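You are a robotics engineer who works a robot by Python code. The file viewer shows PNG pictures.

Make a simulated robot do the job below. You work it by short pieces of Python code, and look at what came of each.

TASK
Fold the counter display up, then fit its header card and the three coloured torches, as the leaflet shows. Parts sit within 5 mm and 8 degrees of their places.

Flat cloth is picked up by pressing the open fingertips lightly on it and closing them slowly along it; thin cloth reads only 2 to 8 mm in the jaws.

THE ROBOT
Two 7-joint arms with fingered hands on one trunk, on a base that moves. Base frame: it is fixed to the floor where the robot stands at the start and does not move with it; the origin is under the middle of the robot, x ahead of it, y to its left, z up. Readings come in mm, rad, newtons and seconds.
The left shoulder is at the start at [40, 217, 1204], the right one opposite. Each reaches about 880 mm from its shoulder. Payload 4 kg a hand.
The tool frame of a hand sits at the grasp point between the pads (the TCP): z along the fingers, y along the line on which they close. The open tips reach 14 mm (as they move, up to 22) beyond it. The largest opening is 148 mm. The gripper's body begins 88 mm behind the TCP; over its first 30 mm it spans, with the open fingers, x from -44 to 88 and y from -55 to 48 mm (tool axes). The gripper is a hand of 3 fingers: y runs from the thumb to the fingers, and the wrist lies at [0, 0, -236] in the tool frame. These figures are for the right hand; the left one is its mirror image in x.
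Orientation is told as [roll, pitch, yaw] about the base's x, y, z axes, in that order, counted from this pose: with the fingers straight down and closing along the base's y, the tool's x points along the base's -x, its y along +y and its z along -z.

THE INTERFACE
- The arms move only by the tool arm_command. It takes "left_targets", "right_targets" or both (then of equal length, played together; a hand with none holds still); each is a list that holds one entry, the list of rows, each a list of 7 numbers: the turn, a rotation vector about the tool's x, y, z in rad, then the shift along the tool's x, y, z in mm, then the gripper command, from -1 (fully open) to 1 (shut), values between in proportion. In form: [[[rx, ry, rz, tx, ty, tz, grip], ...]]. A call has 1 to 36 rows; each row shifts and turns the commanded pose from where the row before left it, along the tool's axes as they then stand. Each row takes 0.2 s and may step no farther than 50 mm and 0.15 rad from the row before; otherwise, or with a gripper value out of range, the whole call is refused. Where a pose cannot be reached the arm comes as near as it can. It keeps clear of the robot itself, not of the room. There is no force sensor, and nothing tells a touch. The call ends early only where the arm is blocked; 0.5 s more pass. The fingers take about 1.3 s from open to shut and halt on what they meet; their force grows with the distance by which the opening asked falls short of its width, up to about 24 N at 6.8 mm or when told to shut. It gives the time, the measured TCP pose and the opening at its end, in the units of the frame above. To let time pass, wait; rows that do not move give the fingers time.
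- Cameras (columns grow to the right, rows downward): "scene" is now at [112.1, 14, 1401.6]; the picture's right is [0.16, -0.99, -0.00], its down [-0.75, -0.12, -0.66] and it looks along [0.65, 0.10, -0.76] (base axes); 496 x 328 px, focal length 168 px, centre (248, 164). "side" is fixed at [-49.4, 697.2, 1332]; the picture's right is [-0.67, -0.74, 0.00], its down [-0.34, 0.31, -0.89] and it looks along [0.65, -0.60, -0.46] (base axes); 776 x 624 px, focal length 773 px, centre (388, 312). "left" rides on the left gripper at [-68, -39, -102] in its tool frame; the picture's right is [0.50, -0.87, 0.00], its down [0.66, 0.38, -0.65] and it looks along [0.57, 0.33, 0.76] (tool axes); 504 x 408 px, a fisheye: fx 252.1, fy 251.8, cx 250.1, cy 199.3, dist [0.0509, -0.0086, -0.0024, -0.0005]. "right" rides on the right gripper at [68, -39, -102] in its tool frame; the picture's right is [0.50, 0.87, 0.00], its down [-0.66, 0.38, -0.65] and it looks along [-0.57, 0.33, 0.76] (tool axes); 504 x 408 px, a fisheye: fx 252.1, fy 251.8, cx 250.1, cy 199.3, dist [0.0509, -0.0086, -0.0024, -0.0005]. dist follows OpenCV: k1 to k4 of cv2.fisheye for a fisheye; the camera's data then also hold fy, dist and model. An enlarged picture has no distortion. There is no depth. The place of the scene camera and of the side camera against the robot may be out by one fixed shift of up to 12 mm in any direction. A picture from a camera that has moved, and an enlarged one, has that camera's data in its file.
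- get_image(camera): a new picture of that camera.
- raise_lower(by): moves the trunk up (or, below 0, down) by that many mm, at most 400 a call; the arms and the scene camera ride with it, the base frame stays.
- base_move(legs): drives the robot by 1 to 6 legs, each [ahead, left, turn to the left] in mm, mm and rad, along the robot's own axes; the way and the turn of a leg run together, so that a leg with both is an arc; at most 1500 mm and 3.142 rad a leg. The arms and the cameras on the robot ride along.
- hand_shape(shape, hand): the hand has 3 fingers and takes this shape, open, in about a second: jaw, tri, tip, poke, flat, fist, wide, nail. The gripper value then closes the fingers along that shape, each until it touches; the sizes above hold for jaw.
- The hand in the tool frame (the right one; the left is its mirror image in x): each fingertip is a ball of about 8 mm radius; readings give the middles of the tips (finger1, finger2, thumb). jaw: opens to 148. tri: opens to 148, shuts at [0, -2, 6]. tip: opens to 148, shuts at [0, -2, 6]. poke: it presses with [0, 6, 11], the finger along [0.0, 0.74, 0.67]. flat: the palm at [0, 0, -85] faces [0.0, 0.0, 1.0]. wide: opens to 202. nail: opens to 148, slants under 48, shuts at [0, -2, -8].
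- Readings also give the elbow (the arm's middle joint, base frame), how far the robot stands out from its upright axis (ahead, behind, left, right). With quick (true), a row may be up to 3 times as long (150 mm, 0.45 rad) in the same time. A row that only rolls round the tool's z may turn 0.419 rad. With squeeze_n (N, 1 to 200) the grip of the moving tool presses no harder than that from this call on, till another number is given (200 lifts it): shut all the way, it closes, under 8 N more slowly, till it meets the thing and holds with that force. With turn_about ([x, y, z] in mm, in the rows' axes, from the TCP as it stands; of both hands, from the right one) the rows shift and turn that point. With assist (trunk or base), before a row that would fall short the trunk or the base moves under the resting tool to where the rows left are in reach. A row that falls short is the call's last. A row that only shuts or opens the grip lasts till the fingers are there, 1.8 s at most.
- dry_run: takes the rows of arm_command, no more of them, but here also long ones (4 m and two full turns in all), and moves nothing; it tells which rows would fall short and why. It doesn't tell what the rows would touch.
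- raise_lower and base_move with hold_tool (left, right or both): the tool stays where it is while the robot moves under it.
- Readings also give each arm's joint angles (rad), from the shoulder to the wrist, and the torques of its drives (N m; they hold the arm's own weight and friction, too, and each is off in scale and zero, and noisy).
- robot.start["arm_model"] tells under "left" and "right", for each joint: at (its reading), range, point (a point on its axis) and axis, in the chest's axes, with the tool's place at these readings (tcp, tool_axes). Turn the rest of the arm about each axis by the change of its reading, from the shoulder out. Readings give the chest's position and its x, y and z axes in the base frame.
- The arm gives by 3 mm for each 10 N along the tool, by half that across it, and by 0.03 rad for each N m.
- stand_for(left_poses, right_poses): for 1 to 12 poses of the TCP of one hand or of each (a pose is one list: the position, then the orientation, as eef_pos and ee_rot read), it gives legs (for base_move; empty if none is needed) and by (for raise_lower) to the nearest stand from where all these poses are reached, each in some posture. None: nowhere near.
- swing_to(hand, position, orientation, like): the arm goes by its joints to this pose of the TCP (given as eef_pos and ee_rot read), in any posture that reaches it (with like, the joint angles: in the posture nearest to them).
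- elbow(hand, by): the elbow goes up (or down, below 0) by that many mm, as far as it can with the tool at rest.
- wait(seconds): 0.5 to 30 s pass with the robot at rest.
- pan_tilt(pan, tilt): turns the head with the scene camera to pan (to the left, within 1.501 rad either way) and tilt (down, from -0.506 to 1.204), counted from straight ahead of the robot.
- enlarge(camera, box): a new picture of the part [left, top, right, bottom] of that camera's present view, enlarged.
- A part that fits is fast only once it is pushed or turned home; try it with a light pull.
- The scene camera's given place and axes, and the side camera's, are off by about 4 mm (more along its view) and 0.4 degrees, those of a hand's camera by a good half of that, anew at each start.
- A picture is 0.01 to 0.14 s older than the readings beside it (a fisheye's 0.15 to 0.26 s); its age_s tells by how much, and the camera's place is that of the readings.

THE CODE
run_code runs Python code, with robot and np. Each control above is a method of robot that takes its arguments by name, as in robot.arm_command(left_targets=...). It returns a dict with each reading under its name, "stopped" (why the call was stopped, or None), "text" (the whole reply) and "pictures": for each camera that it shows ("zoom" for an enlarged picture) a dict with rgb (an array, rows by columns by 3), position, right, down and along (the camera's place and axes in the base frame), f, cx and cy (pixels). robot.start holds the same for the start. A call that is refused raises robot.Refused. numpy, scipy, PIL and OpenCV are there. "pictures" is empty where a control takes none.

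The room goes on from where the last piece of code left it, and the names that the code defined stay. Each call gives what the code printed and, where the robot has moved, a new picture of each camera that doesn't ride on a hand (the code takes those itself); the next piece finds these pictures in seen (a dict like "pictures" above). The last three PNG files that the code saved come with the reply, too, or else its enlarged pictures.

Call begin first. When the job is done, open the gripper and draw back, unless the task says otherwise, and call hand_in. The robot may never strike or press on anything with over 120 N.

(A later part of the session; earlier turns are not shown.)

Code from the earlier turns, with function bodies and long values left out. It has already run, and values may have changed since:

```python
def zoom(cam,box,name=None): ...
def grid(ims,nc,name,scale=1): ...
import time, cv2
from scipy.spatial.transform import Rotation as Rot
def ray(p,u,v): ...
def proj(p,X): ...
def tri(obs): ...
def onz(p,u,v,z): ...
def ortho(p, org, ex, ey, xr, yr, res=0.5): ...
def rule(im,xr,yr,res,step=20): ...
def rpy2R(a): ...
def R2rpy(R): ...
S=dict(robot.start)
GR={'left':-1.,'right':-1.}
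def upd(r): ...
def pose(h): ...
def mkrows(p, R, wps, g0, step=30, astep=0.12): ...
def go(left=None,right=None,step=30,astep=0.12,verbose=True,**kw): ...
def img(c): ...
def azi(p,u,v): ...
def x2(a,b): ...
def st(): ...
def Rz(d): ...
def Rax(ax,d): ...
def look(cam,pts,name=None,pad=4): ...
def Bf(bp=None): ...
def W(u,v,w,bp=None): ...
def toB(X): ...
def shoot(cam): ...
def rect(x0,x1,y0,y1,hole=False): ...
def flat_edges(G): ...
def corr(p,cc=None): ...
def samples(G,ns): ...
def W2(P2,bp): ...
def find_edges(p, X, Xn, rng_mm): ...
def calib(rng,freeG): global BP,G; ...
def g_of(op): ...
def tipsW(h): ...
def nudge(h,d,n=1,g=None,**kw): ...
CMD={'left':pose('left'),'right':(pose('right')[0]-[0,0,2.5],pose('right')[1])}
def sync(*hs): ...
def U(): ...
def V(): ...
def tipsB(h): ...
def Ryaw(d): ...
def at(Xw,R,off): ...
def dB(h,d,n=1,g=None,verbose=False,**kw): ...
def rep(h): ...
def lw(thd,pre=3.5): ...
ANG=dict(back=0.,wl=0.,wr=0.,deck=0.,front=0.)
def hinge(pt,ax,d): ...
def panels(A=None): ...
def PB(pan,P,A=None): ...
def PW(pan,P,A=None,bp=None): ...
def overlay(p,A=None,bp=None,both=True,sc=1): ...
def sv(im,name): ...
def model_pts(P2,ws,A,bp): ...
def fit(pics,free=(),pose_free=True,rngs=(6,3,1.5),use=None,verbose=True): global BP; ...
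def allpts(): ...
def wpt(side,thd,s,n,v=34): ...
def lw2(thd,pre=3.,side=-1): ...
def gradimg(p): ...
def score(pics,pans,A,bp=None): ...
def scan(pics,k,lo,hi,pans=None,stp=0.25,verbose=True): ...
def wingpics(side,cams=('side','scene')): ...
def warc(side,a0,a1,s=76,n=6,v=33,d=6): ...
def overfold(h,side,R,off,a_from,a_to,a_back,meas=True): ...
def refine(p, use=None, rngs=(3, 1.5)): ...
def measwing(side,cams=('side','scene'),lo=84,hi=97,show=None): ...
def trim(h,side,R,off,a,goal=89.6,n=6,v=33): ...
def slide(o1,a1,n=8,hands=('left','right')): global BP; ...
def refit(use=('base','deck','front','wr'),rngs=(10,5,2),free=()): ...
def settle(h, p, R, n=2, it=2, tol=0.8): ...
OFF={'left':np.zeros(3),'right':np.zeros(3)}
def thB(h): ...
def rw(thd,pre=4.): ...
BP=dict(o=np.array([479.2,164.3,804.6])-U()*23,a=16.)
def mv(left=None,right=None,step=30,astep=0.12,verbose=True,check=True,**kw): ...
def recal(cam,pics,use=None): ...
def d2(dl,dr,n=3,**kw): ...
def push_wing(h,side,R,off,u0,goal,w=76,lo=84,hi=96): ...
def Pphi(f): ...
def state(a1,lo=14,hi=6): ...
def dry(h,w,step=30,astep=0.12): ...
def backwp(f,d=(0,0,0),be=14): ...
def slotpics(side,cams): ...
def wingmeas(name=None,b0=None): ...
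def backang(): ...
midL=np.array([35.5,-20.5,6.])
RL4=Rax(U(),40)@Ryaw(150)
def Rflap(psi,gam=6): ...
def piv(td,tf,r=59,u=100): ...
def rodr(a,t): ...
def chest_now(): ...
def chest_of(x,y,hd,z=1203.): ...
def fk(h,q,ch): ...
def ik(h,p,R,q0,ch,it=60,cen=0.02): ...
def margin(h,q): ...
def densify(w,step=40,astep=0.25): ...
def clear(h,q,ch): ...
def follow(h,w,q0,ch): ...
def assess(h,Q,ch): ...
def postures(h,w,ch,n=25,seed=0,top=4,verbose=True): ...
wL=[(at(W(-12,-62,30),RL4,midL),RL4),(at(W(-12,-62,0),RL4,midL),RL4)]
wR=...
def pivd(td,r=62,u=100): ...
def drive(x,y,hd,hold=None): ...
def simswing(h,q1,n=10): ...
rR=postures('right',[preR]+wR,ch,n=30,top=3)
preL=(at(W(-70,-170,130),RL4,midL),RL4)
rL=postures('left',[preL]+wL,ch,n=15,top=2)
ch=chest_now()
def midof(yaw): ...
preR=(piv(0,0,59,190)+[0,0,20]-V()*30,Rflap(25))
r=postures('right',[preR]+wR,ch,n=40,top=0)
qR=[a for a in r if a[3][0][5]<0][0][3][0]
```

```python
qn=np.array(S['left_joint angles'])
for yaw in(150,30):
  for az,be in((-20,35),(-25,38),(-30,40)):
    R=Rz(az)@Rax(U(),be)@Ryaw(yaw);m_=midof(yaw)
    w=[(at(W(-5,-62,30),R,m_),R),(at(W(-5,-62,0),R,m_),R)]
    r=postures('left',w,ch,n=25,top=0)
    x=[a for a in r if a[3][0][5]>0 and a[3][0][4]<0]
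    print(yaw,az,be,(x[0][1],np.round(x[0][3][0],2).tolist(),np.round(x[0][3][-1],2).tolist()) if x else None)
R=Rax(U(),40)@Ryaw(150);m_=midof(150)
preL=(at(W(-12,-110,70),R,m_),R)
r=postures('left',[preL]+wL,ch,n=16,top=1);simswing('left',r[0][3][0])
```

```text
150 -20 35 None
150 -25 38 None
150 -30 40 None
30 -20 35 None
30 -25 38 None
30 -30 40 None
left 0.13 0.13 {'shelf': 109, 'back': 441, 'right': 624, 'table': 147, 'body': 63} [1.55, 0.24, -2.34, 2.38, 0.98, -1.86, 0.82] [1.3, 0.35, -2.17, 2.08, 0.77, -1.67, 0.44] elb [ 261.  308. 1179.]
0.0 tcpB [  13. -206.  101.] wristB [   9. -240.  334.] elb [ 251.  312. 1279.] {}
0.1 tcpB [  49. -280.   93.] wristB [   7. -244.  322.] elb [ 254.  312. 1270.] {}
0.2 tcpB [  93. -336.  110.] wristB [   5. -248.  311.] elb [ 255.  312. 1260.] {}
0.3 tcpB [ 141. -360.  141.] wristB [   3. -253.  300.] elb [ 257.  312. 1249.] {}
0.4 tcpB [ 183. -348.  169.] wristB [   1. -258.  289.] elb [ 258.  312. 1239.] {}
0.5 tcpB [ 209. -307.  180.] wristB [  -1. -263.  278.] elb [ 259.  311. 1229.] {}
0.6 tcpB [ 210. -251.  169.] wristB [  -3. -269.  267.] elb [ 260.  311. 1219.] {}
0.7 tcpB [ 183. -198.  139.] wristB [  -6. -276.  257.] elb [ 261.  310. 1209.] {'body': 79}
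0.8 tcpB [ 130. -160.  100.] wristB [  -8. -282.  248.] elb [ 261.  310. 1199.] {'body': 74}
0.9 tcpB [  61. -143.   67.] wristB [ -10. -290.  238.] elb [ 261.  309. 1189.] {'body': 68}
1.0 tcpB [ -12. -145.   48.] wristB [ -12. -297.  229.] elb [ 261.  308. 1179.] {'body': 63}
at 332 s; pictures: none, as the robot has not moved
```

```python
R=Rax(U(),8)@Ryaw(150)
pF=(W(-60,-135,200),R)
Q=follow('left',[pose('left'),pF],S['left_joint angles'],ch);print(assess('left',Q,ch),Q[-1].round(2))
qa=Q[-1]
r=postures('left',[pF,(W(-30,-135,110),R),preL]+wL,ch,n=25,top=3)
sv_q=S['left_joint angles'];S['left_joint angles']=qa;qb=r[0][3][0];simswing('left',qb);S['left_joint angles']=sv_q
rR=postures('right',[preR]+wR,ch,n=40,top=0);x=[a for a in rR if a[3][0][5]>0]
for y in x[:6]: print('  ',y[1],y[2],np.round(y[3][0],2).tolist(),np.round(y[3][-1],2).tolist())
qR=x[0][3][0];simswing('right',qR)
```

```text
(np.float64(0.2), {'shelf': 98, 'back': 442, 'right': 606, 'table': 295, 'body': 112}) [ 2.   0.5 -2.   2.1 -1.9  1.4  2.1]
left 0.13 0.13 {'shelf': 79, 'back': 441, 'right': 624, 'table': 147, 'body': 63} [1.4, 0.56, -1.23, 2.15, 2.29, -2.32, 0.15] [0.79, 0.49, -1.53, 2.08, 0.7, -1.83, -0.09] elb [ 189.  394. 1160.]
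left 0.13 0.13 {'shelf': 108, 'back': 441, 'right': 624, 'table': 147, 'body': 63} [2.21, 0.41, -2.29, 2.15, 2.02, -1.06, -0.43] [1.29, 0.36, -2.16, 2.08, 0.77, -1.67, 0.43] elb [ 173.  341. 1395.]
left 0.13 0.13 {'shelf': 76, 'back': 441, 'right': 624, 'table': 147, 'body': 63} [1.62, 0.59, -1.52, 2.15, 2.14, -1.95, -0.04] [1.07, 0.45, -1.87, 2.08, 0.75, -1.76, 0.19] elb [ 183.  403. 1223.]
0.0 tcpB [ -60. -135.  200.] wristB [ -60. -168.  434.] elb [ 175.  377. 1340.] {}
0.1 tcpB [  42. -183.  217.] wristB [ -53. -169.  432.] elb [ 181.  380. 1322.] {}
0.2 tcpB [ 127. -203.  277.] wristB [ -48. -169.  432.] elb [ 186.  382. 1305.] {}
0.3 tcpB [ 179. -181.  353.] wristB [ -44. -170.  431.] elb [ 191.  384. 1287.] {}
0.4 tcpB [ 189. -123.  409.] wristB [ -41. -171.  431.] elb [ 194.  386. 1269.] {}
0.5 tcpB [164. -54. 421.] wristB [ -40. -171.  432.] elb [ 196.  388. 1251.] {'shelf': 79}
0.6 tcpB [120.  -5. 386.] wristB [ -41. -171.  433.] elb [ 197.  390. 1233.] {'shelf': 78}
0.7 tcpB [ 69.   4. 323.] wristB [ -44. -171.  433.] elb [ 196.  391. 1214.] {'shelf': 77}
0.8 tcpB [ 21. -26. 260.] wristB [ -47. -170.  434.] elb [ 195.  392. 1196.] {'shelf': 77}
0.9 tcpB [-22. -81. 217.] wristB [ -53. -169.  434.] elb [ 193.  393. 1178.] {'shelf': 77}
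1.0 tcpB [ -60. -135.  200.] wristB [ -60. -168.  434.] elb [ 189.  394. 1160.] {'shelf': 79}
   0.29 {'shelf': 689, 'back': 258, 'right': 40, 'table': 24, 'body': 239} [0.62, 0.84, -0.66, 1.58, -0.86, 1.22, -0.72] [0.44, 0.57, -0.59, 1.56, -1.35, 1.21, -2.72]
   0.27 {'shelf': 689, 'back': 258, 'right': 31, 'table': 24, 'body': 247} [0.68, 0.88, -0.78, 1.58, -0.75, 1.18, -0.79] [0.47, 0.6, -0.64, 1.56, -1.29, 1.16, -2.73]
   0.26 {'shelf': 689, 'back': 258, 'right': 26, 'table': 24, 'body': 253} [0.73, 0.91, -0.87, 1.58, -0.67, 1.15, -0.83] [0.48, 0.61, -0.68, 1.56, -1.24, 1.13, -2.74]
   0.25 {'shelf': 689, 'back': 258, 'right': 22, 'table': 24, 'body': 258} [0.78, 0.93, -0.96, 1.58, -0.59, 1.14, -0.89] [0.5, 0.63, -0.73, 1.56, -1.2, 1.1, -2.75]
   0.31 {'shelf': 689, 'back': 258, 'right': 77, 'table': 19, 'body': 216} [0.5, 0.67, -0.34, 1.58, -1.2, 1.4, -0.57] [0.39, 0.49, -0.45, 1.56, -1.51, 1.33, -2.7]
   0.31 {'shelf': 689, 'back': 258, 'right': 95, 'table': 17, 'body': 207} [0.47, 0.61, -0.23, 1.58, -1.33, 1.49, -0.54] [0.38, 0.46, -0.4, 1.56, -1.57, 1.38, -2.7]
0.0 tcpB [ 194. -154.  149.] wristB [ 193. -175.  384.] elb [ 451. -357. 1182.] {}
0.1 tcpB [ 179. -169.  142.] wristB [ 198. -152.  377.] elb [ 447. -365. 1158.] {}
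0.2 tcpB [ 163. -181.  142.] wristB [ 208. -129.  368.] elb [ 441. -374. 1136.] {}
0.3 tcpB [ 148. -188.  147.] wristB [ 222. -107.  356.] elb [ 433. -384. 1114.] {}
0.4 tcpB [ 134. -189.  158.] wristB [240. -85. 342.] elb [ 424. -394. 1094.] {}
0.5 tcpB [ 124. -181.  173.] wristB [262. -66. 325.] elb [ 413. -405. 1076.] {}
0.6 tcpB [ 120. -165.  189.] wristB [288. -49. 306.] elb [ 401. -417. 1059.] {'right': 78}
0.7 tcpB [ 122. -141.  206.] wristB [318. -35. 285.] elb [ 387. -429. 1043.] {'right': 69}
0.8 tcpB [ 134. -109.  221.] wristB [351. -26. 262.] elb [ 373. -441. 1030.] {'right': 59}
0.9 tcpB [156. -71. 232.] wristB [387. -21. 239.] elb [ 357. -454. 1019.] {'right': 50}
1.0 tcpB [190. -31. 238.] wristB [425. -21. 215.] elb [ 341. -467. 1009.] {'right': 40}
at 332 s; pictures: none, as the robot has not moved
```

```python
mv(left=[(W(-150,-190,130),Rax(U(),4)@Ryaw(165),g_of(40),4),(W(-230,-90,130),Ryaw(180))]);st()
upd(robot.hand_shape(shape='poke',hand='left'));GR['left']=-1
print(S['left_fingertips'],S['left_opening'])
p,R=pose('left');box=[p+[x,y,z] for x in(-90,90) for y in(-90,90) for z in(-20,140)]
a=look('side',box);b=look('scene',box)
mv(left=[(None,None,1.0,1)]);c=look('side',box);d=look('scene',box)
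grid([cv2.resize(x['rgb'],(700,560)) for x in(a,b,c,d)],2,'a.png')
```

```text
L B [-227.6  -89.   130.3] err [2.4 1.  0.3] rot [-0.1  0.2  0.1] op 38.9 tips [[-24.0, 14.0, 5.5], [23.6, 14.6, 6.4], [-0.1, -27.5, 6.1]] elb [108.4, 442.3, 1278.7]
left [350.2 334.4 934.9] [  -0.2   -0.1 -167.6] elbow [108.4, 442.3, 1278.7] q [1.899, 0.791, -2.168, 1.799, -1.815, 1.391, 1.951]
right [379.8 -89.3 949.7] [-0.7 -4.8 17. ] elbow [451.4, -354.8, 1182.0] q [1.492, 0.637, -1.545, 2.318, -2.372, 1.988, 2.642]
[-16.0, -89.3, 0.349] [552.0, 276.0, 539.0, 472.0] [-13.2, -90.2, 1203.2]
[[-15.8, 8.4, -30.9], [15.9, 8.7, -30.9], [-0.1, 1.7, 6.4]] 0.0
L B [-227.6  -89.   130.2] err [2.4 1.  0.2] rot [-0.1  0.1  0.1] op 0.0 tips [[-15.0, 10.3, -31.4], [16.6, 8.8, -32.2], [0.6, 0.0, 5.2]] elb [108.4, 442.3, 1278.7]
at 337 s; pictures: scene, side, a.png
```

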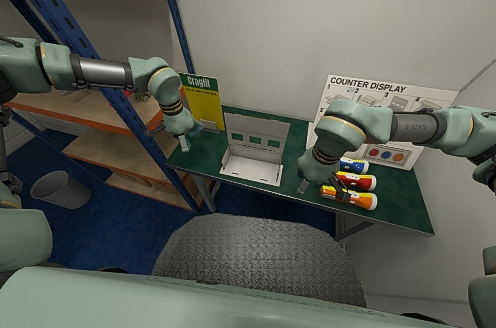

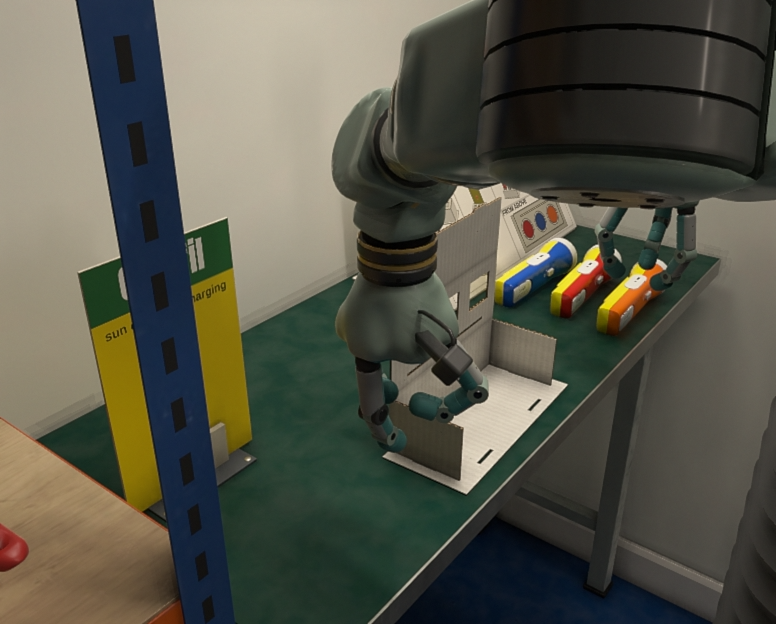

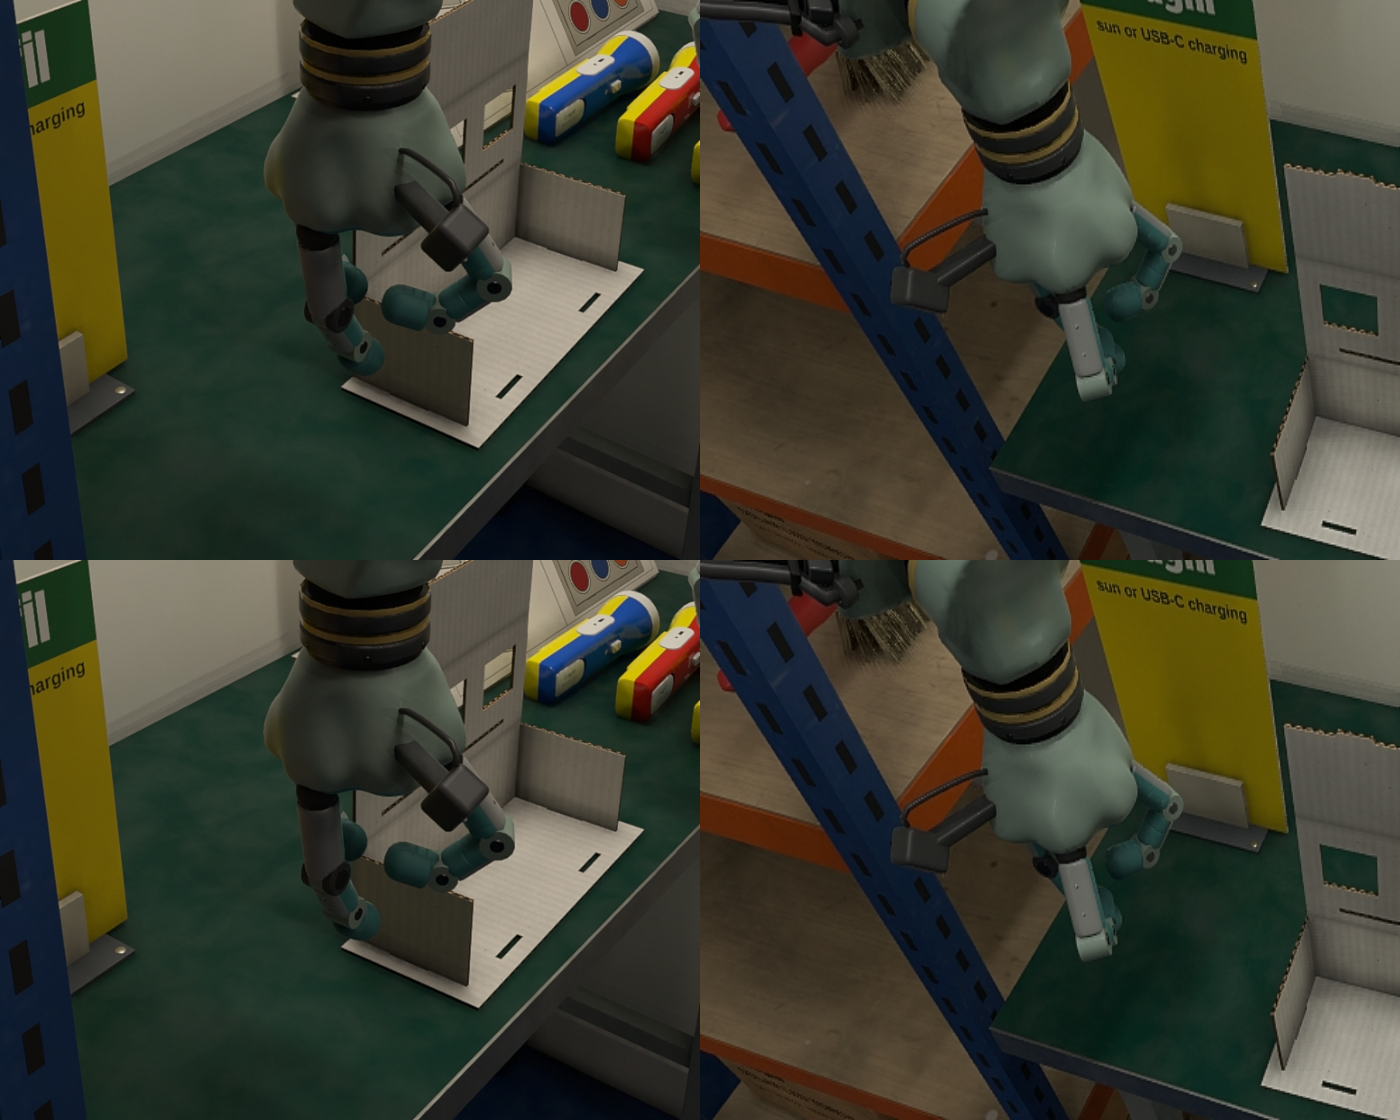

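```python
ch=chest_now()
RLh=Rax(V(),-50)@Ryaw(180);tp=np.array([0.6,0,5.2])
wl_=[(at(W(-200,-60,130),Rax(V(),-25)@Ryaw(180),tp),Rax(V(),-25)@Ryaw(180)),(at(W(-150,-45,105),RLh,tp),RLh),(at(W(-109,-42,90),RLh,tp),RLh)]
Q=follow('left',[pose('left')]+wl_,S['left_joint angles'],ch);print(assess('left',Q,ch),Q[-1].round(2),fk('left',Q[-1],ch)[2][3])
mv(left=wl_[:1]);print(clear('left',S['left_joint angles'],ch))
mv(left=wl_[1:2]);print(clear('left',S['left_joint angles'],ch))
def swing(h,p,R,q):
    r=upd(robot.swing_to(hand=h,position=[float(x) for x in p],orientation=[float(x) for x in R2rpy(R)],like=[float(x) for x in q]))
    print('swing',r['stopped'],toB(pose(h)[0]),S[h+'_joint angles'],S[h+'_elbow'],'rot err',np.degrees(Rot.from_matrix(pose(h)[1]@R.T).magnitude()));sync(h)
    return r
# staged swing along the simulated joint path
q0=np.array(S['right_joint angles']);qR=x[4][3][0]*0.6+x[0][3][0]*0.4
qR,ok=ik('right',*preR,qR,ch);print(ok,qR.round(2))
for t in(0.33,0.66,1.0):
    q=q0+(qR-q0)*t;p,R,_,_=fk('right',q,ch);swing('right',p,R,q)
st()
```

```text
(np.float64(0.43), {'shelf': 8, 'back': 325, 'right': 833, 'table': 193, 'body': 333}) [ 1.4  0.8 -1.7  1.4 -1.   1.2  1.3] [ 119.4  441.1 1140.8]
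L B [-200.   -60.7  136.9] err [ 2.2 -0.1  2.2] rot [ 0.   0.1 -0.2] op 0.0 tips [[-15.0, 10.3, -31.4], [16.6, 8.8, -32.2], [0.6, 0.0, 5.2]] elb [93.4, 456.2, 1228.3]
{'shelf': np.float64(32.914886123411065), 'back': np.float64(347.9166511886684), 'right': np.float64(844.277544092775), 'table': np.float64(301.9586167971513), 'body': np.float64(354.6677206836854)}
L B [-154.6  -43.8  106.9] err [-0.6  1.8 -1.4] rot [ 0.2 -0.1  0.1] op 0.0 tips [[-15.0, 10.3, -31.4], [16.6, 8.8, -32.2], [0.6, 0.0, 5.2]] elb [99.2, 453.3, 1154.1]
{'shelf': np.float64(8.360978023141136), 'back': np.float64(333.58105138550087), 'right': np.float64(840.5407040549151), 'table': np.float64(210.62214755362447), 'body': np.float64(350.19085913995946)}
True [ 0.5  0.8 -0.5  1.6 -1.1  1.3 -0.6]
swing None [ 132.5 -178.8  153.9] [1.176, 0.682, -1.187, 2.096, -1.937, 1.759, 1.581] [429.8, -381.4, 1100.0] rot err 0.17571998864728663
swing None [ 111.3 -138.6  203. ] [0.871, 0.723, -0.841, 1.854, -1.494, 1.529, 0.497] [388.1, -410.9, 1036.7] rot err 0.09294616292229362
swing None [189.8 -31.3 237.8] [0.763, 0.942, -0.941, 1.611, -0.59, 1.119, -0.876] [352.2, -487.6, 1047.9] rot err 0.23485124633103432
left [408.6 272.9 911.9] [  50.1    0.1 -167.6] elbow [99.2, 453.3, 1154.1] q [1.393, 0.85, -1.733, 1.318, -1.038, 1.299, 1.175]
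right [ 495.5  -61.2 1042.4] [-103.   -64.3 -153.6] elbow [352.2, -487.6, 1047.9] q [0.763, 0.942, -0.941, 1.611, -0.59, 1.119, -0.876]
[-16.0, -89.3, 0.349] [605.0, 276.0, 540.0, 576.0] [-14.0, -90.3, 1204.4]
at 347 s; pictures: scene, side
```

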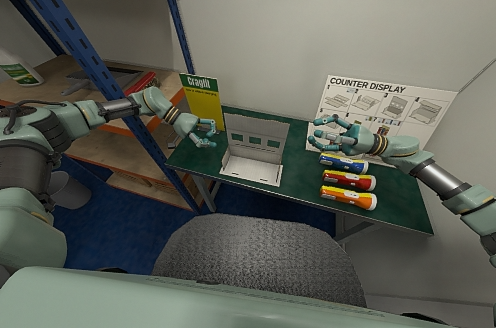

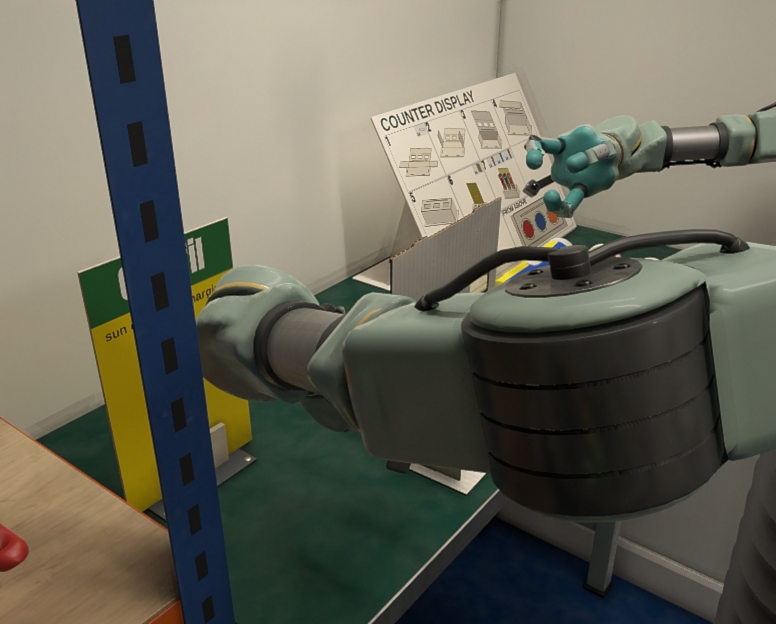

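```python
mv(left=[(at(W(-110,-42,92),RLh,tp),RLh,None,3)])
upd(robot.elbow(hand='right',by=-70));upd(robot.elbow(hand='left',by=130));sync();st()
ch=chest_now()
for h in('left','right'): print({k:round(v) for k,v in clear(h,S[h+'_joint angles'],ch).items()})
p1,p2=refit(('base',),(4,2))
grid([overlay(p1),cv2.resize(overlay(p2,sc=2),(776,624))],2,'a.png')
```

```text
L B [-113.1  -43.4   95.5] err [ 0.9 -0.8  0.2] rot [ 0.1 -0.1  0.1] op 0.0 tips [[-15.0, 10.3, -31.4], [16.6, 8.8, -32.2], [0.6, 0.0, 5.2]] elb [113.6, 443.5, 1145.3]
left [419.2 232.5 900.2] [  50.1    0.1 -167.6] elbow [164.4, 414.3, 1233.3] q [1.74, 0.627, -2.487, 1.374, -0.241, 1.0, 0.831]
right [ 495.3  -61.1 1042.4] [-103.   -64.3 -153.6] elbow [329.2, -452.1, 983.7] q [0.522, 0.752, -0.456, 1.609, -1.054, 1.302, -0.618]
[-16.0, -89.3, 0.349] [609.0, 276.0, 495.0, 535.0] [-13.4, -90.7, 1206.4]
{'shelf': 47, 'back': 330, 'right': 817, 'table': 198, 'body': 332}
{'shelf': 780, 'back': 283, 'right': 57, 'table': 98, 'body': 292}
fit [485.9 130.4 804.6] 12.31 {'back': 90.3, 'wl': 89.7, 'wr': 89.8, 'deck': 0.0, 'front': 0.0} [(76, 0.17), (95, 0.25)] {'base': 171, 'wl': 0, 'wr': 0, 'deck': 0, 'front': 0}
at 352 s; pictures: scene, side, a.png
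```

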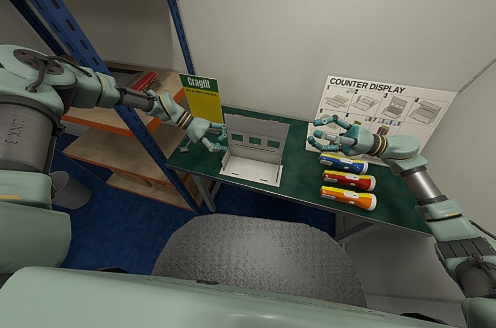

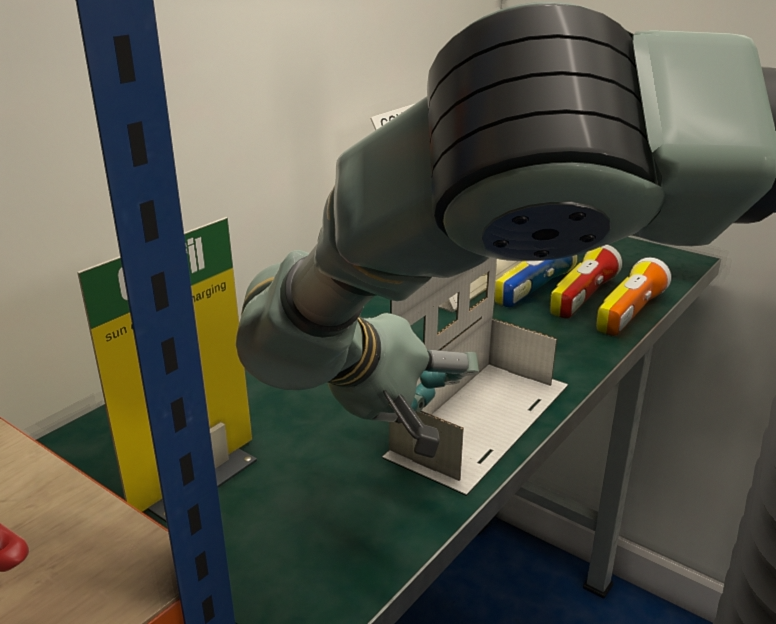

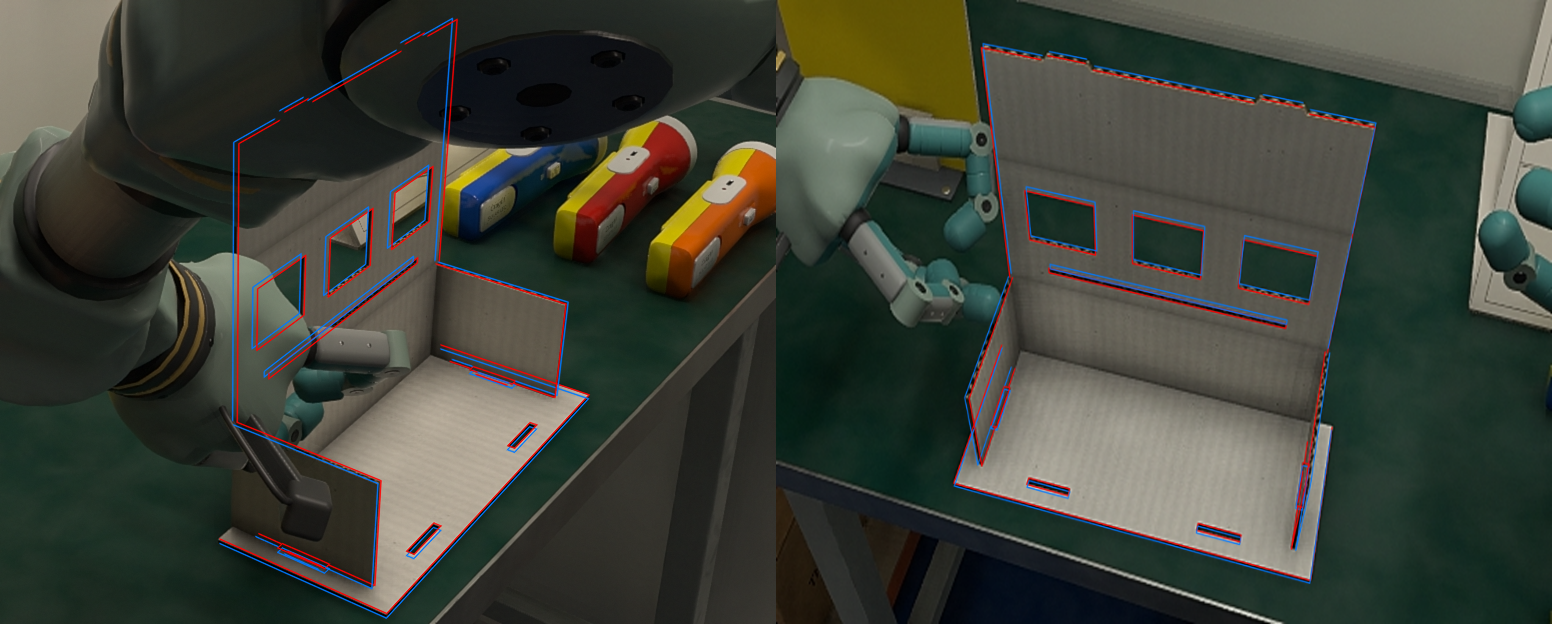

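```python
fit([p1],use=['base'],rngs=(2,));recal('scene',[p2],['base'])
RLh=Rax(V(),-53)@Ryaw(180)
print(settle('left',at(W(-108.5,-42,84),RLh,tp),RLh),OFF)
for i in range(5):
    dB('left',[0,0,-3.5 if i else -6],2);rep('left');print(tipsB('left')[2])
    if toB(pose('left')[0])[2]-toB(CMD['left'][0]-OFF['left'])[2]>3.5: break
p1,p2=refit(('base',),(4,2))
tc=np.array([0,-2.5,5.3])
mv(right=[(at(piv(0,0,59,170),Rflap(0),tc),Rflap(0),g_of(30),4)]);st()
grid([overlay(p1),cv2.resize(overlay(p2,sc=2),(776,624))],2,'a.png')
```

```text
fit [485.6 130.9 804.6] 12.31 {'back': 90.3, 'wl': 89.7, 'wr': 89.8, 'deck': 0.0, 'front': 0.0} [(76, 0.04)] {'base': 76, 'wl': 0, 'wr': 0, 'deck': 0, 'front': 0}
scene [ 1.9 -2.8  3.6 -0.8 -3.8  3.4] 0.004757611921801333
[-0.2 -0.4  0.7] {'left': array([-1.3,  0.9,  0. ]), 'right': array([-0.5, -0.6, -1.4])}
cmd [-113.8  -43.7   81.2] B [-114.3  -44.1   81.7] tipz [108.9 108.2  78.6] [[-15.0, 10.3, -31.4], [16.6, 8.8, -32.2], [0.6, 0.0, 5.2]] [18.3  0.6  6.1 -0.2]
[-110.1  -43.5   78.6]
cmd [-113.8  -43.7   77.7] B [-113.5  -42.5   77.4] tipz [104.6 103.9  74.3] [[-15.0, 10.3, -31.4], [16.6, 8.8, -32.2], [0.6, 0.0, 5.2]] [17.1  0.4  6.5 -0.4]
[-109.4  -41.9   74.3]
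cmd [-113.8  -43.7   74.2] B [-113.4  -43.2   74.9] tipz [102.1 101.4  72.2] [[-15.0, 10.3, -31.4], [16.6, 8.8, -32.2], [-0.1, 0.5, 5.2]] [16.2  0.8  6.4 -0. ]
[-108.9  -43.3   72.2]
cmd [-113.8  -43.7   70.7] B [-112.9  -41.9   73.7] tipz [100.9 100.1  72.7] [[-15.0, 10.3, -31.4], [16.6, 8.8, -32.2], [-0.1, 2.4, 4.9]] [15.   0.2  5.3 -1. ]
[-107.5  -42.    72.7]
cmd [-113.8  -43.7   67.2] B [-114.1  -41.8   72.5] tipz [99.6 98.9 72.7] [[-15.0, 10.3, -31.4], [16.6, 8.8, -32.2], [0.2, 3.4, 4.2]] [11.7 -1.1  3.5 -0.3]
[-108.7  -41.5   72.7]
fit [485.6 130.9 804.6] 12.32 {'back': 90.3, 'wl': 89.7, 'wr': 89.8, 'deck': 0.0, 'front': 0.0} [(68, 0.06), (93, 0.02)] {'base': 161, 'wl': 0, 'wr': 0, 'deck': 0, 'front': 0}
R B [173.1  -3.8 215.1] err [-2.2 -0.2 -1.9] rot [ 0.2 -0.3  0.1] op 28.8 tips [[19.7, 11.4, 5.4], [-20.1, 11.4, 6.4], [0.0, -23.4, 5.5]] elb [339.2, -430.8, 984.1]
left [419.6 231.9 879.3] [  53.2   -0.1 -167.5] elbow [142.8, 428.6, 1178.4] q [1.513, 0.712, -2.145, 1.29, -0.552, 1.077, 0.956]
right [ 518.8  -39.  1019.7] [-178.4  -84.3  -79.2] elbow [339.2, -430.8, 984.1] q [0.586, 0.71, -0.56, 1.484, -1.012, 1.267, -0.271]
[-16.0, -89.3, 0.349] [607.0, 276.0, 514.0, 521.0] [-15.3, -92.0, 1209.4]
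at 361 s; pictures: scene, side, a.png
```

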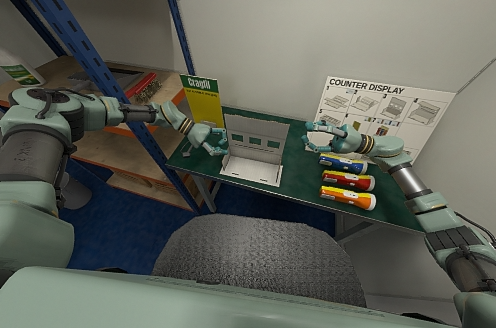

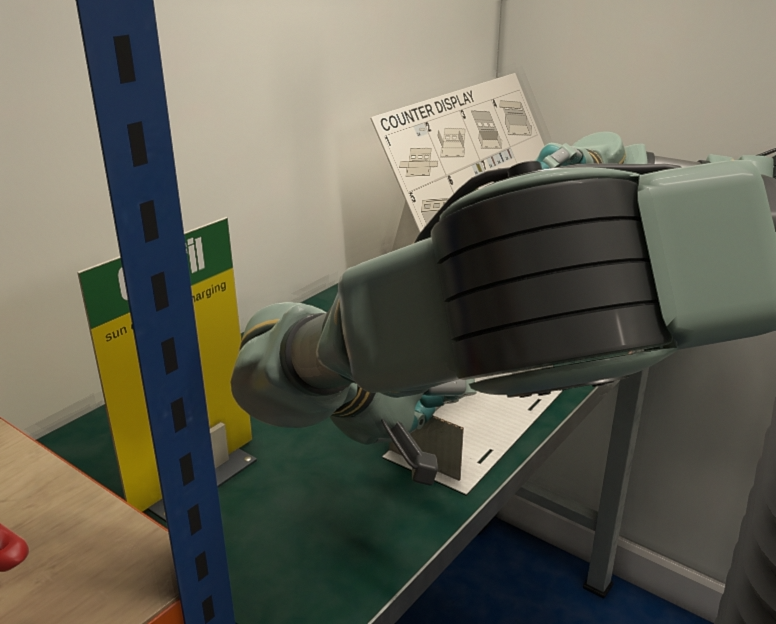

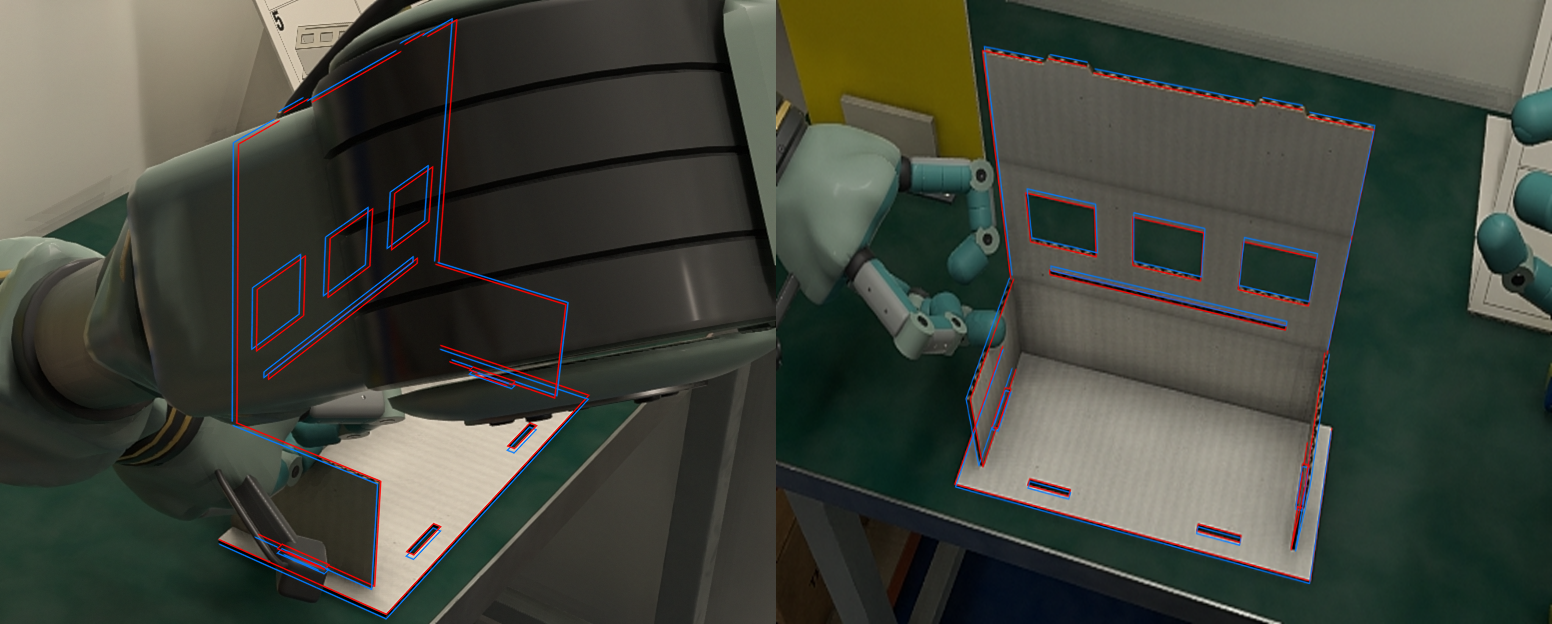

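```python
ANG['back']=90.4
Rf=Rflap(0)
print(settle('right',at(piv(0,0,58,135),Rf,tc),Rf),OFF)
mv(right=[(at(piv(0,0,58,98.5),Rf,tc)+OFF['right'],Rf,None,4)]);print(tipsB('right'))
mv(right=[(None,None,g_of(14),1)],verbose=False)
mv(right=[(None,None,1.0,1)],squeeze_n=200);print(tipsB('right'),toB(piv(0,0,58,98.5)))
def view(name='a.png',cams=('scene','right'),pts=None):
    ps=[look(c,allpts() if pts is None else pts,None,8) for c in cams]
    return ps
def show(ps,name='a.png'): grid([cv2.resize(overlay(p,sc=2),(776,776*p['rgb'].shape[0]//p['rgb'].shape[1]))[:776] if p['rgb'].shape[0]==p['rgb'].shape[1] else np.pad(cv2.resize(overlay(p,sc=2),(776,776*p['rgb'].shape[0]//p['rgb'].shape[1])),((0,776-776*p['rgb'].shape[0]//p['rgb'].shape[1]),(0,0),(0,0))) for p in ps],2,name)
ps=view();scan(ps[:1],'deck',-5,5,pans=['deck']);scan(ps[:1],'front',-6,6);show(ps);st()
```

```text
[-0.1 -0.2  0.3] {'left': array([-1.3,  0.9,  0. ]), 'right': array([0., 0., 0.])}
R B [104.7  -5.7 213.4] err [ 1.  -1.6 -2.6] rot [ 0.2 -0.3  0.1] op 28.8 tips [[19.7, 11.4, 5.4], [-20.1, 11.4, 6.4], [0.0, -23.4, 5.5]] elb [349.5, -391.9, 968.7]
[[ 97.4 -17.  194.3]
 [100.4 -17.2 234. ]
 [ 99.2  17.7 214. ]]
R B [102.7  -4.9 214.9] err [-1.  -0.9 -1.1] rot [ 0.2 -0.3  0.2] op 3.9 tips [[5.7, 4.3, 4.0], [-6.4, 5.4, 4.7], [0.0, -7.3, 5.0]] elb [349.5, -391.9, 968.7]
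[[ 98.2  -9.2 209.6]
 [ 98.7 -10.4 221.7]
 [ 97.7   2.4 215.4]] [ 98.5  -1.5 216.6]
deck [(2.0, 0.268)]
front [(-3.25, 0.242), (-0.75, 0.204), (1.75, 0.114)]
left [420.5 231.5 880.9] [  53.3   -0.1 -167.5] elbow [142.8, 428.6, 1178.4] q [1.513, 0.712, -2.143, 1.29, -0.552, 1.079, 0.956]
right [ 502.7   29.5 1019.5] [-178.1  -84.3  -79.4] elbow [349.5, -391.9, 968.7] q [0.623, 0.597, -0.627, 1.52, -1.065, 1.114, -0.168]
[-16.0, -89.3, 0.349] [607.0, 276.0, 514.0, 487.0] [-15.4, -91.5, 1209.3]
at 366 s; pictures: scene, side, a.png
```

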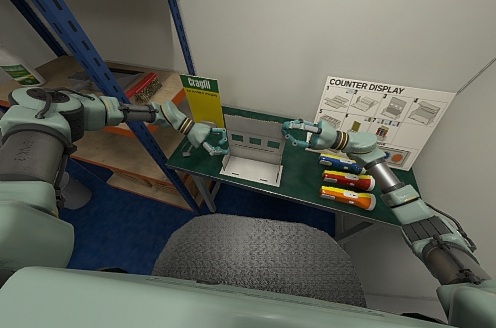

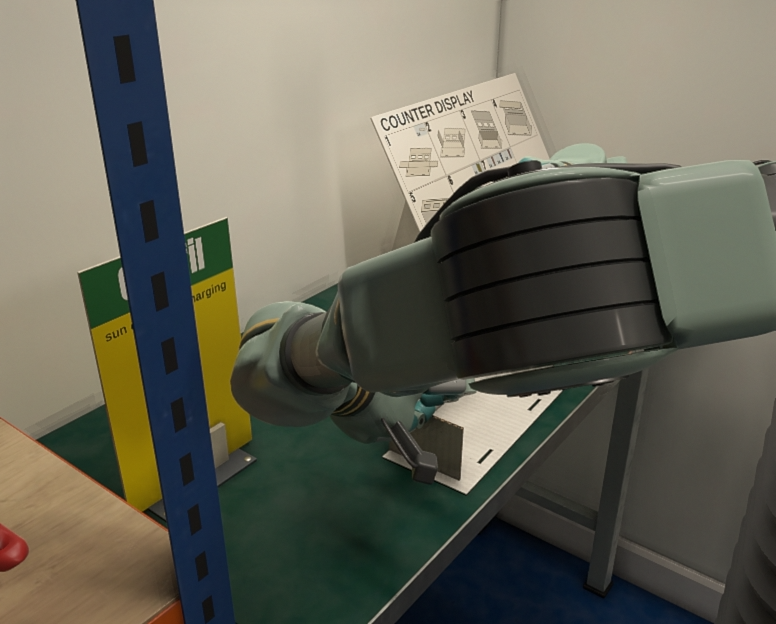

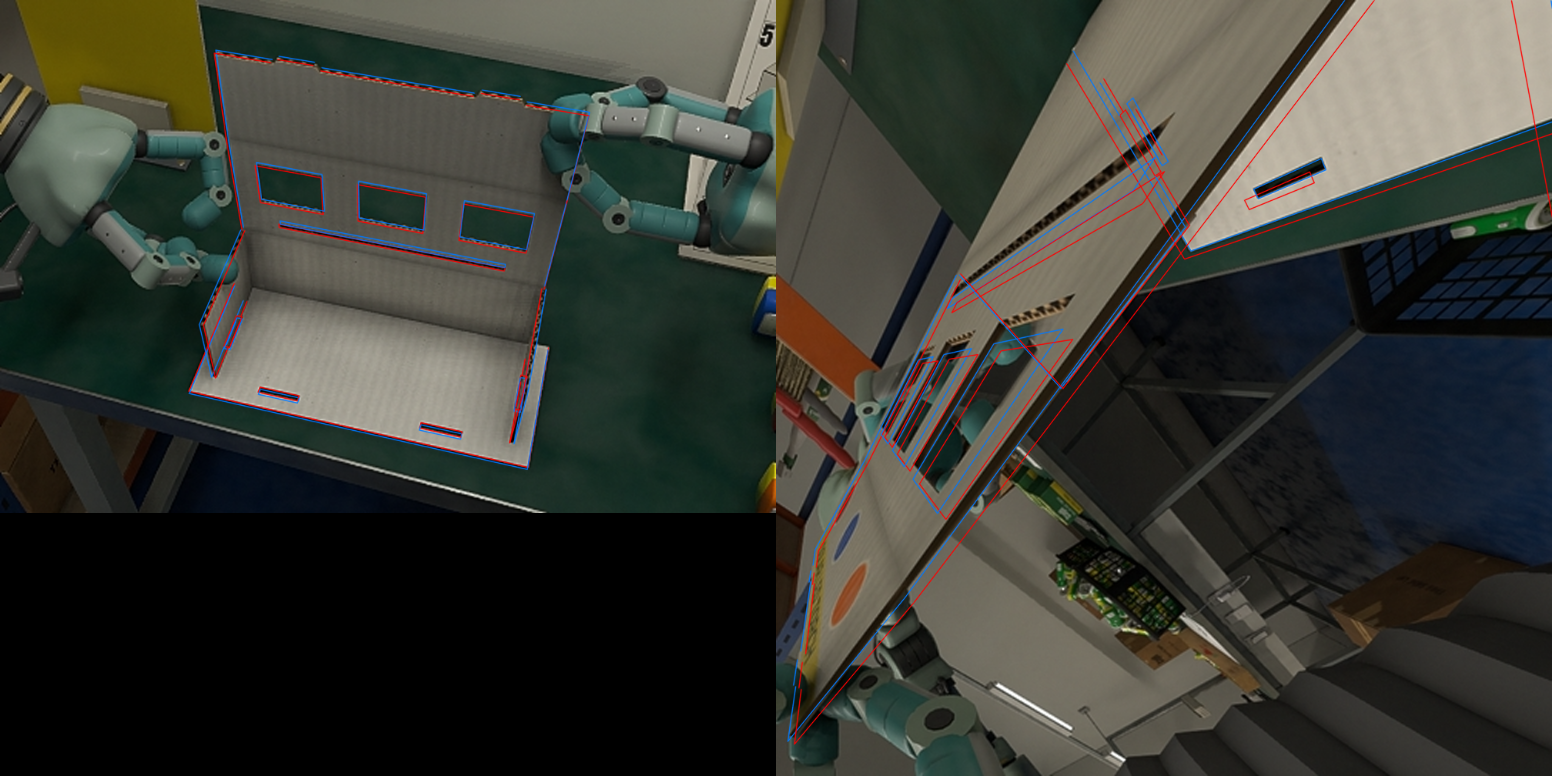

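```python
r_f=57.
off0=CMD['right'][0]+Rf@tc-piv(0,0,r_f,98.)+V()*(-1.0)
print(off0@Bf())
def fwp(td,tf):
    R=Rflap(td+tf);return (piv(td,tf,r_f,98.)+off0-R@tc,R)
def fstate(td,tf,name=None,rd=12,rf=20):
    ANG.update(deck=td,front=tf)
    p=look('scene',allpts(),None,14)
    fit([p],use=['base'],rngs=(4,2),verbose=False)
    scan([p],'deck',td-rd,td+rd,pans=['deck'],stp=0.5);scan([p],'front',tf-rf,tf+8,stp=0.5)
    print(BP)
    return p
mv(right=[(*fwp(*a),None,2) for a in[(5,3),(10,9),(15,18),(20,29),(23,40),(25,50)]]);rep('right');rep('left')
p=fstate(25,50);q=look('left',allpts(),None,8);show([p,q])
```

```text
[ 0.5 -1.   1. ]
R B [103.1 -99.6 164.9] err [-0.6 -4.1  2.3] rot [-0.1  0.4  0.7] op 3.8 tips [[3.3, 4.0, 3.9], [-7.2, 2.5, 4.4], [-0.2, -10.2, 6.5]] elb [295.1, -413.8, 930.4]
cmd [103.8 -95.5 162.6] B [103.1 -99.6 164.9] tipz [160.3 164.5 175. ] [[3.3, 4.0, 3.9], [-7.2, 2.5, 4.4], [-0.2, -10.2, 6.5]] [9.9 5.5 4.  0.6]
cmd [-113.8  -43.6   67.2] B [-112.8  -43.3   76.2] tipz [103.1 102.6  71.5] [[-15.0, 10.3, -31.4], [16.6, 8.8, -32.2], [0.0, -0.4, 7.3]] [ 8.2 -0.6  0.4 -0.6]
deck [(31.5, 0.096), (29.5, 0.092), (26.5, 0.082)]
front [(48.0, 0.137), (50.5, 0.125), (45.5, 0.115)]
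{'o': array([486.1, 130.6, 804.6]), 'a': np.float64(12.386897561719072)}
at 369 s; pictures: scene, side, a.png
```

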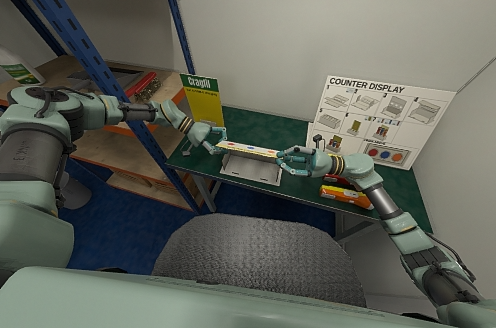

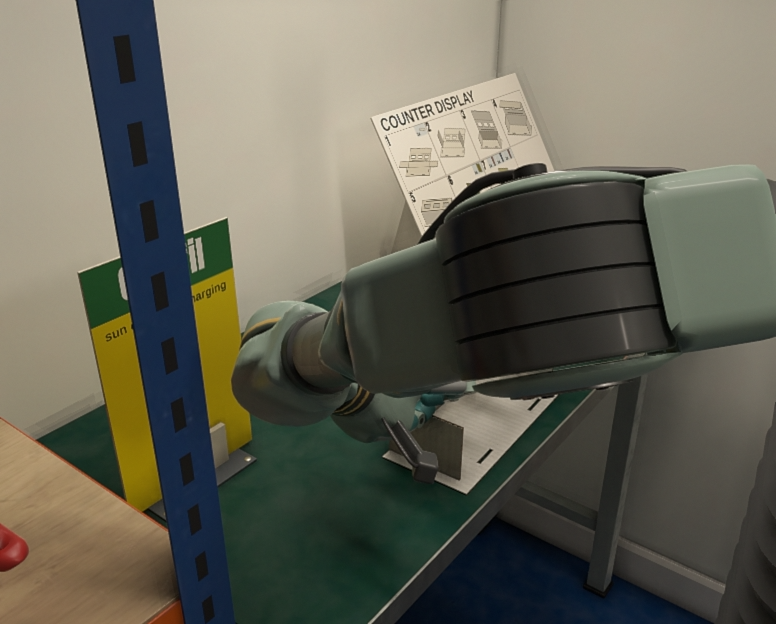

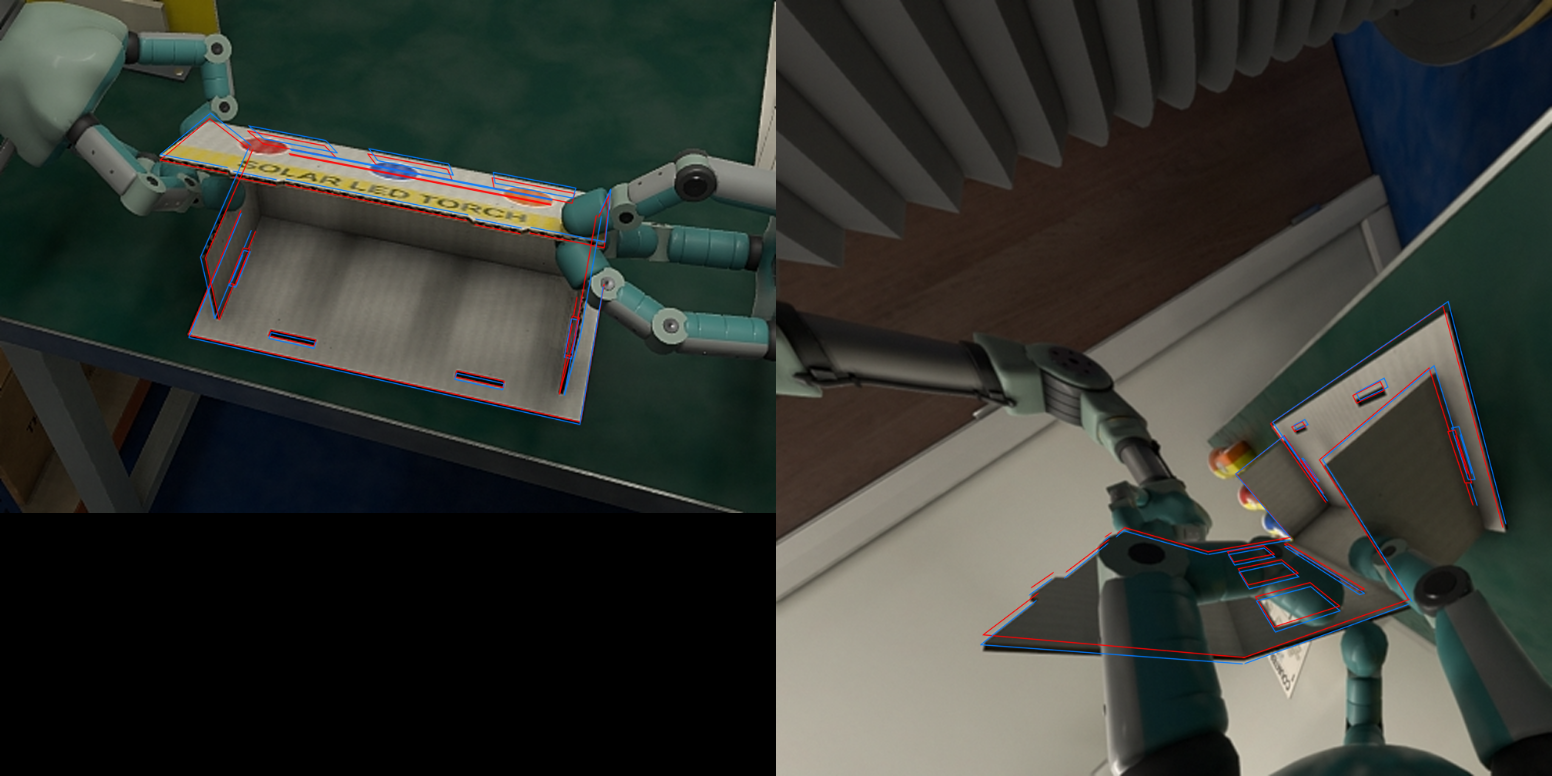

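```python
def cl(h): print(h,S[h+'_elbow'],{k:round(v) for k,v in clear(h,S[h+'_joint angles'],chest_now()).items() if v<120},np.round(S[h+'_joint angles'],2).tolist())
mv(right=[(*fwp(*a),None,1) for a in[(25,56),(25,62),(25,68),(25,74),(25,80)]]);cl('right')
p0=fstate(25,80)
mv(right=[(*fwp(*a),None,1) for a in[(24.5,85),(24,90),(23.5,95),(23,100),(22,105)]]);cl('right');rep('right');rep('left')
p=fstate(22,105);q=look('left',allpts(),None,8);show([p,q])
```

```text
R B [103.1 -95.4 132.8] err [-0.6 -1.4 -0.6] rot [ 0.3 -0.   0.6] op 3.7 tips [[4.8, 2.7, 5.0], [-6.3, 1.7, 4.7], [-0.2, -10.2, 6.5]] elb [292.8, -412.3, 924.9]
right [292.8, -412.3, 924.9] {'right': 104, 'table': 36} [0.38, 0.58, -0.52, 1.68, -1.35, 1.25, -1.99]
deck [(21.0, 0.067), (19.0, 0.053), (15.5, 0.033)]
front [(77.5, 0.169), (79.5, 0.16), (66.0, 0.127)]
{'o': array([486.3, 130.7, 804.6]), 'a': np.float64(12.43374037236548)}
R B [104.5 -80.6 116.1] err [ 0.7 -1.3 -0.4] rot [ 0.  -0.3  0.2] op 3.6 tips [[4.8, 2.7, 5.0], [-5.5, 2.0, 3.8], [-0.2, -10.2, 6.5]] elb [295.7, -404.0, 924.6]
right [295.7, -404.0, 924.6] {'right': 110, 'table': 31} [0.4, 0.56, -0.52, 1.62, -1.4, 1.27, -2.38]
cmd [103.8 -79.2 116.5] B [104.5 -80.6 116.1] tipz [116.5 111.  123.7] [[4.8, 2.7, 5.0], [-5.5, 2.0, 3.8], [-0.2, -10.2, 6.5]] [11.   4.8  5.3  4.3]
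cmd [-114.3  -44.    67.2] B [-113.6  -42.1   76.3] tipz [103.3 102.6  72.4] [[-15.0, 10.3, -31.4], [16.6, 8.8, -32.2], [-0.2, 0.9, 7.7]] [ 9.1  0.1  0.7 -0.8]
deck [(15.0, 0.067), (13.0, 0.053), (17.5, 0.047)]
front [(101.5, 0.167), (88.5, 0.125)]
{'o': array([486.3, 130.6, 804.6]), 'a': np.float64(12.482629622926838)}
at 373 s; pictures: scene, side, a.png
```

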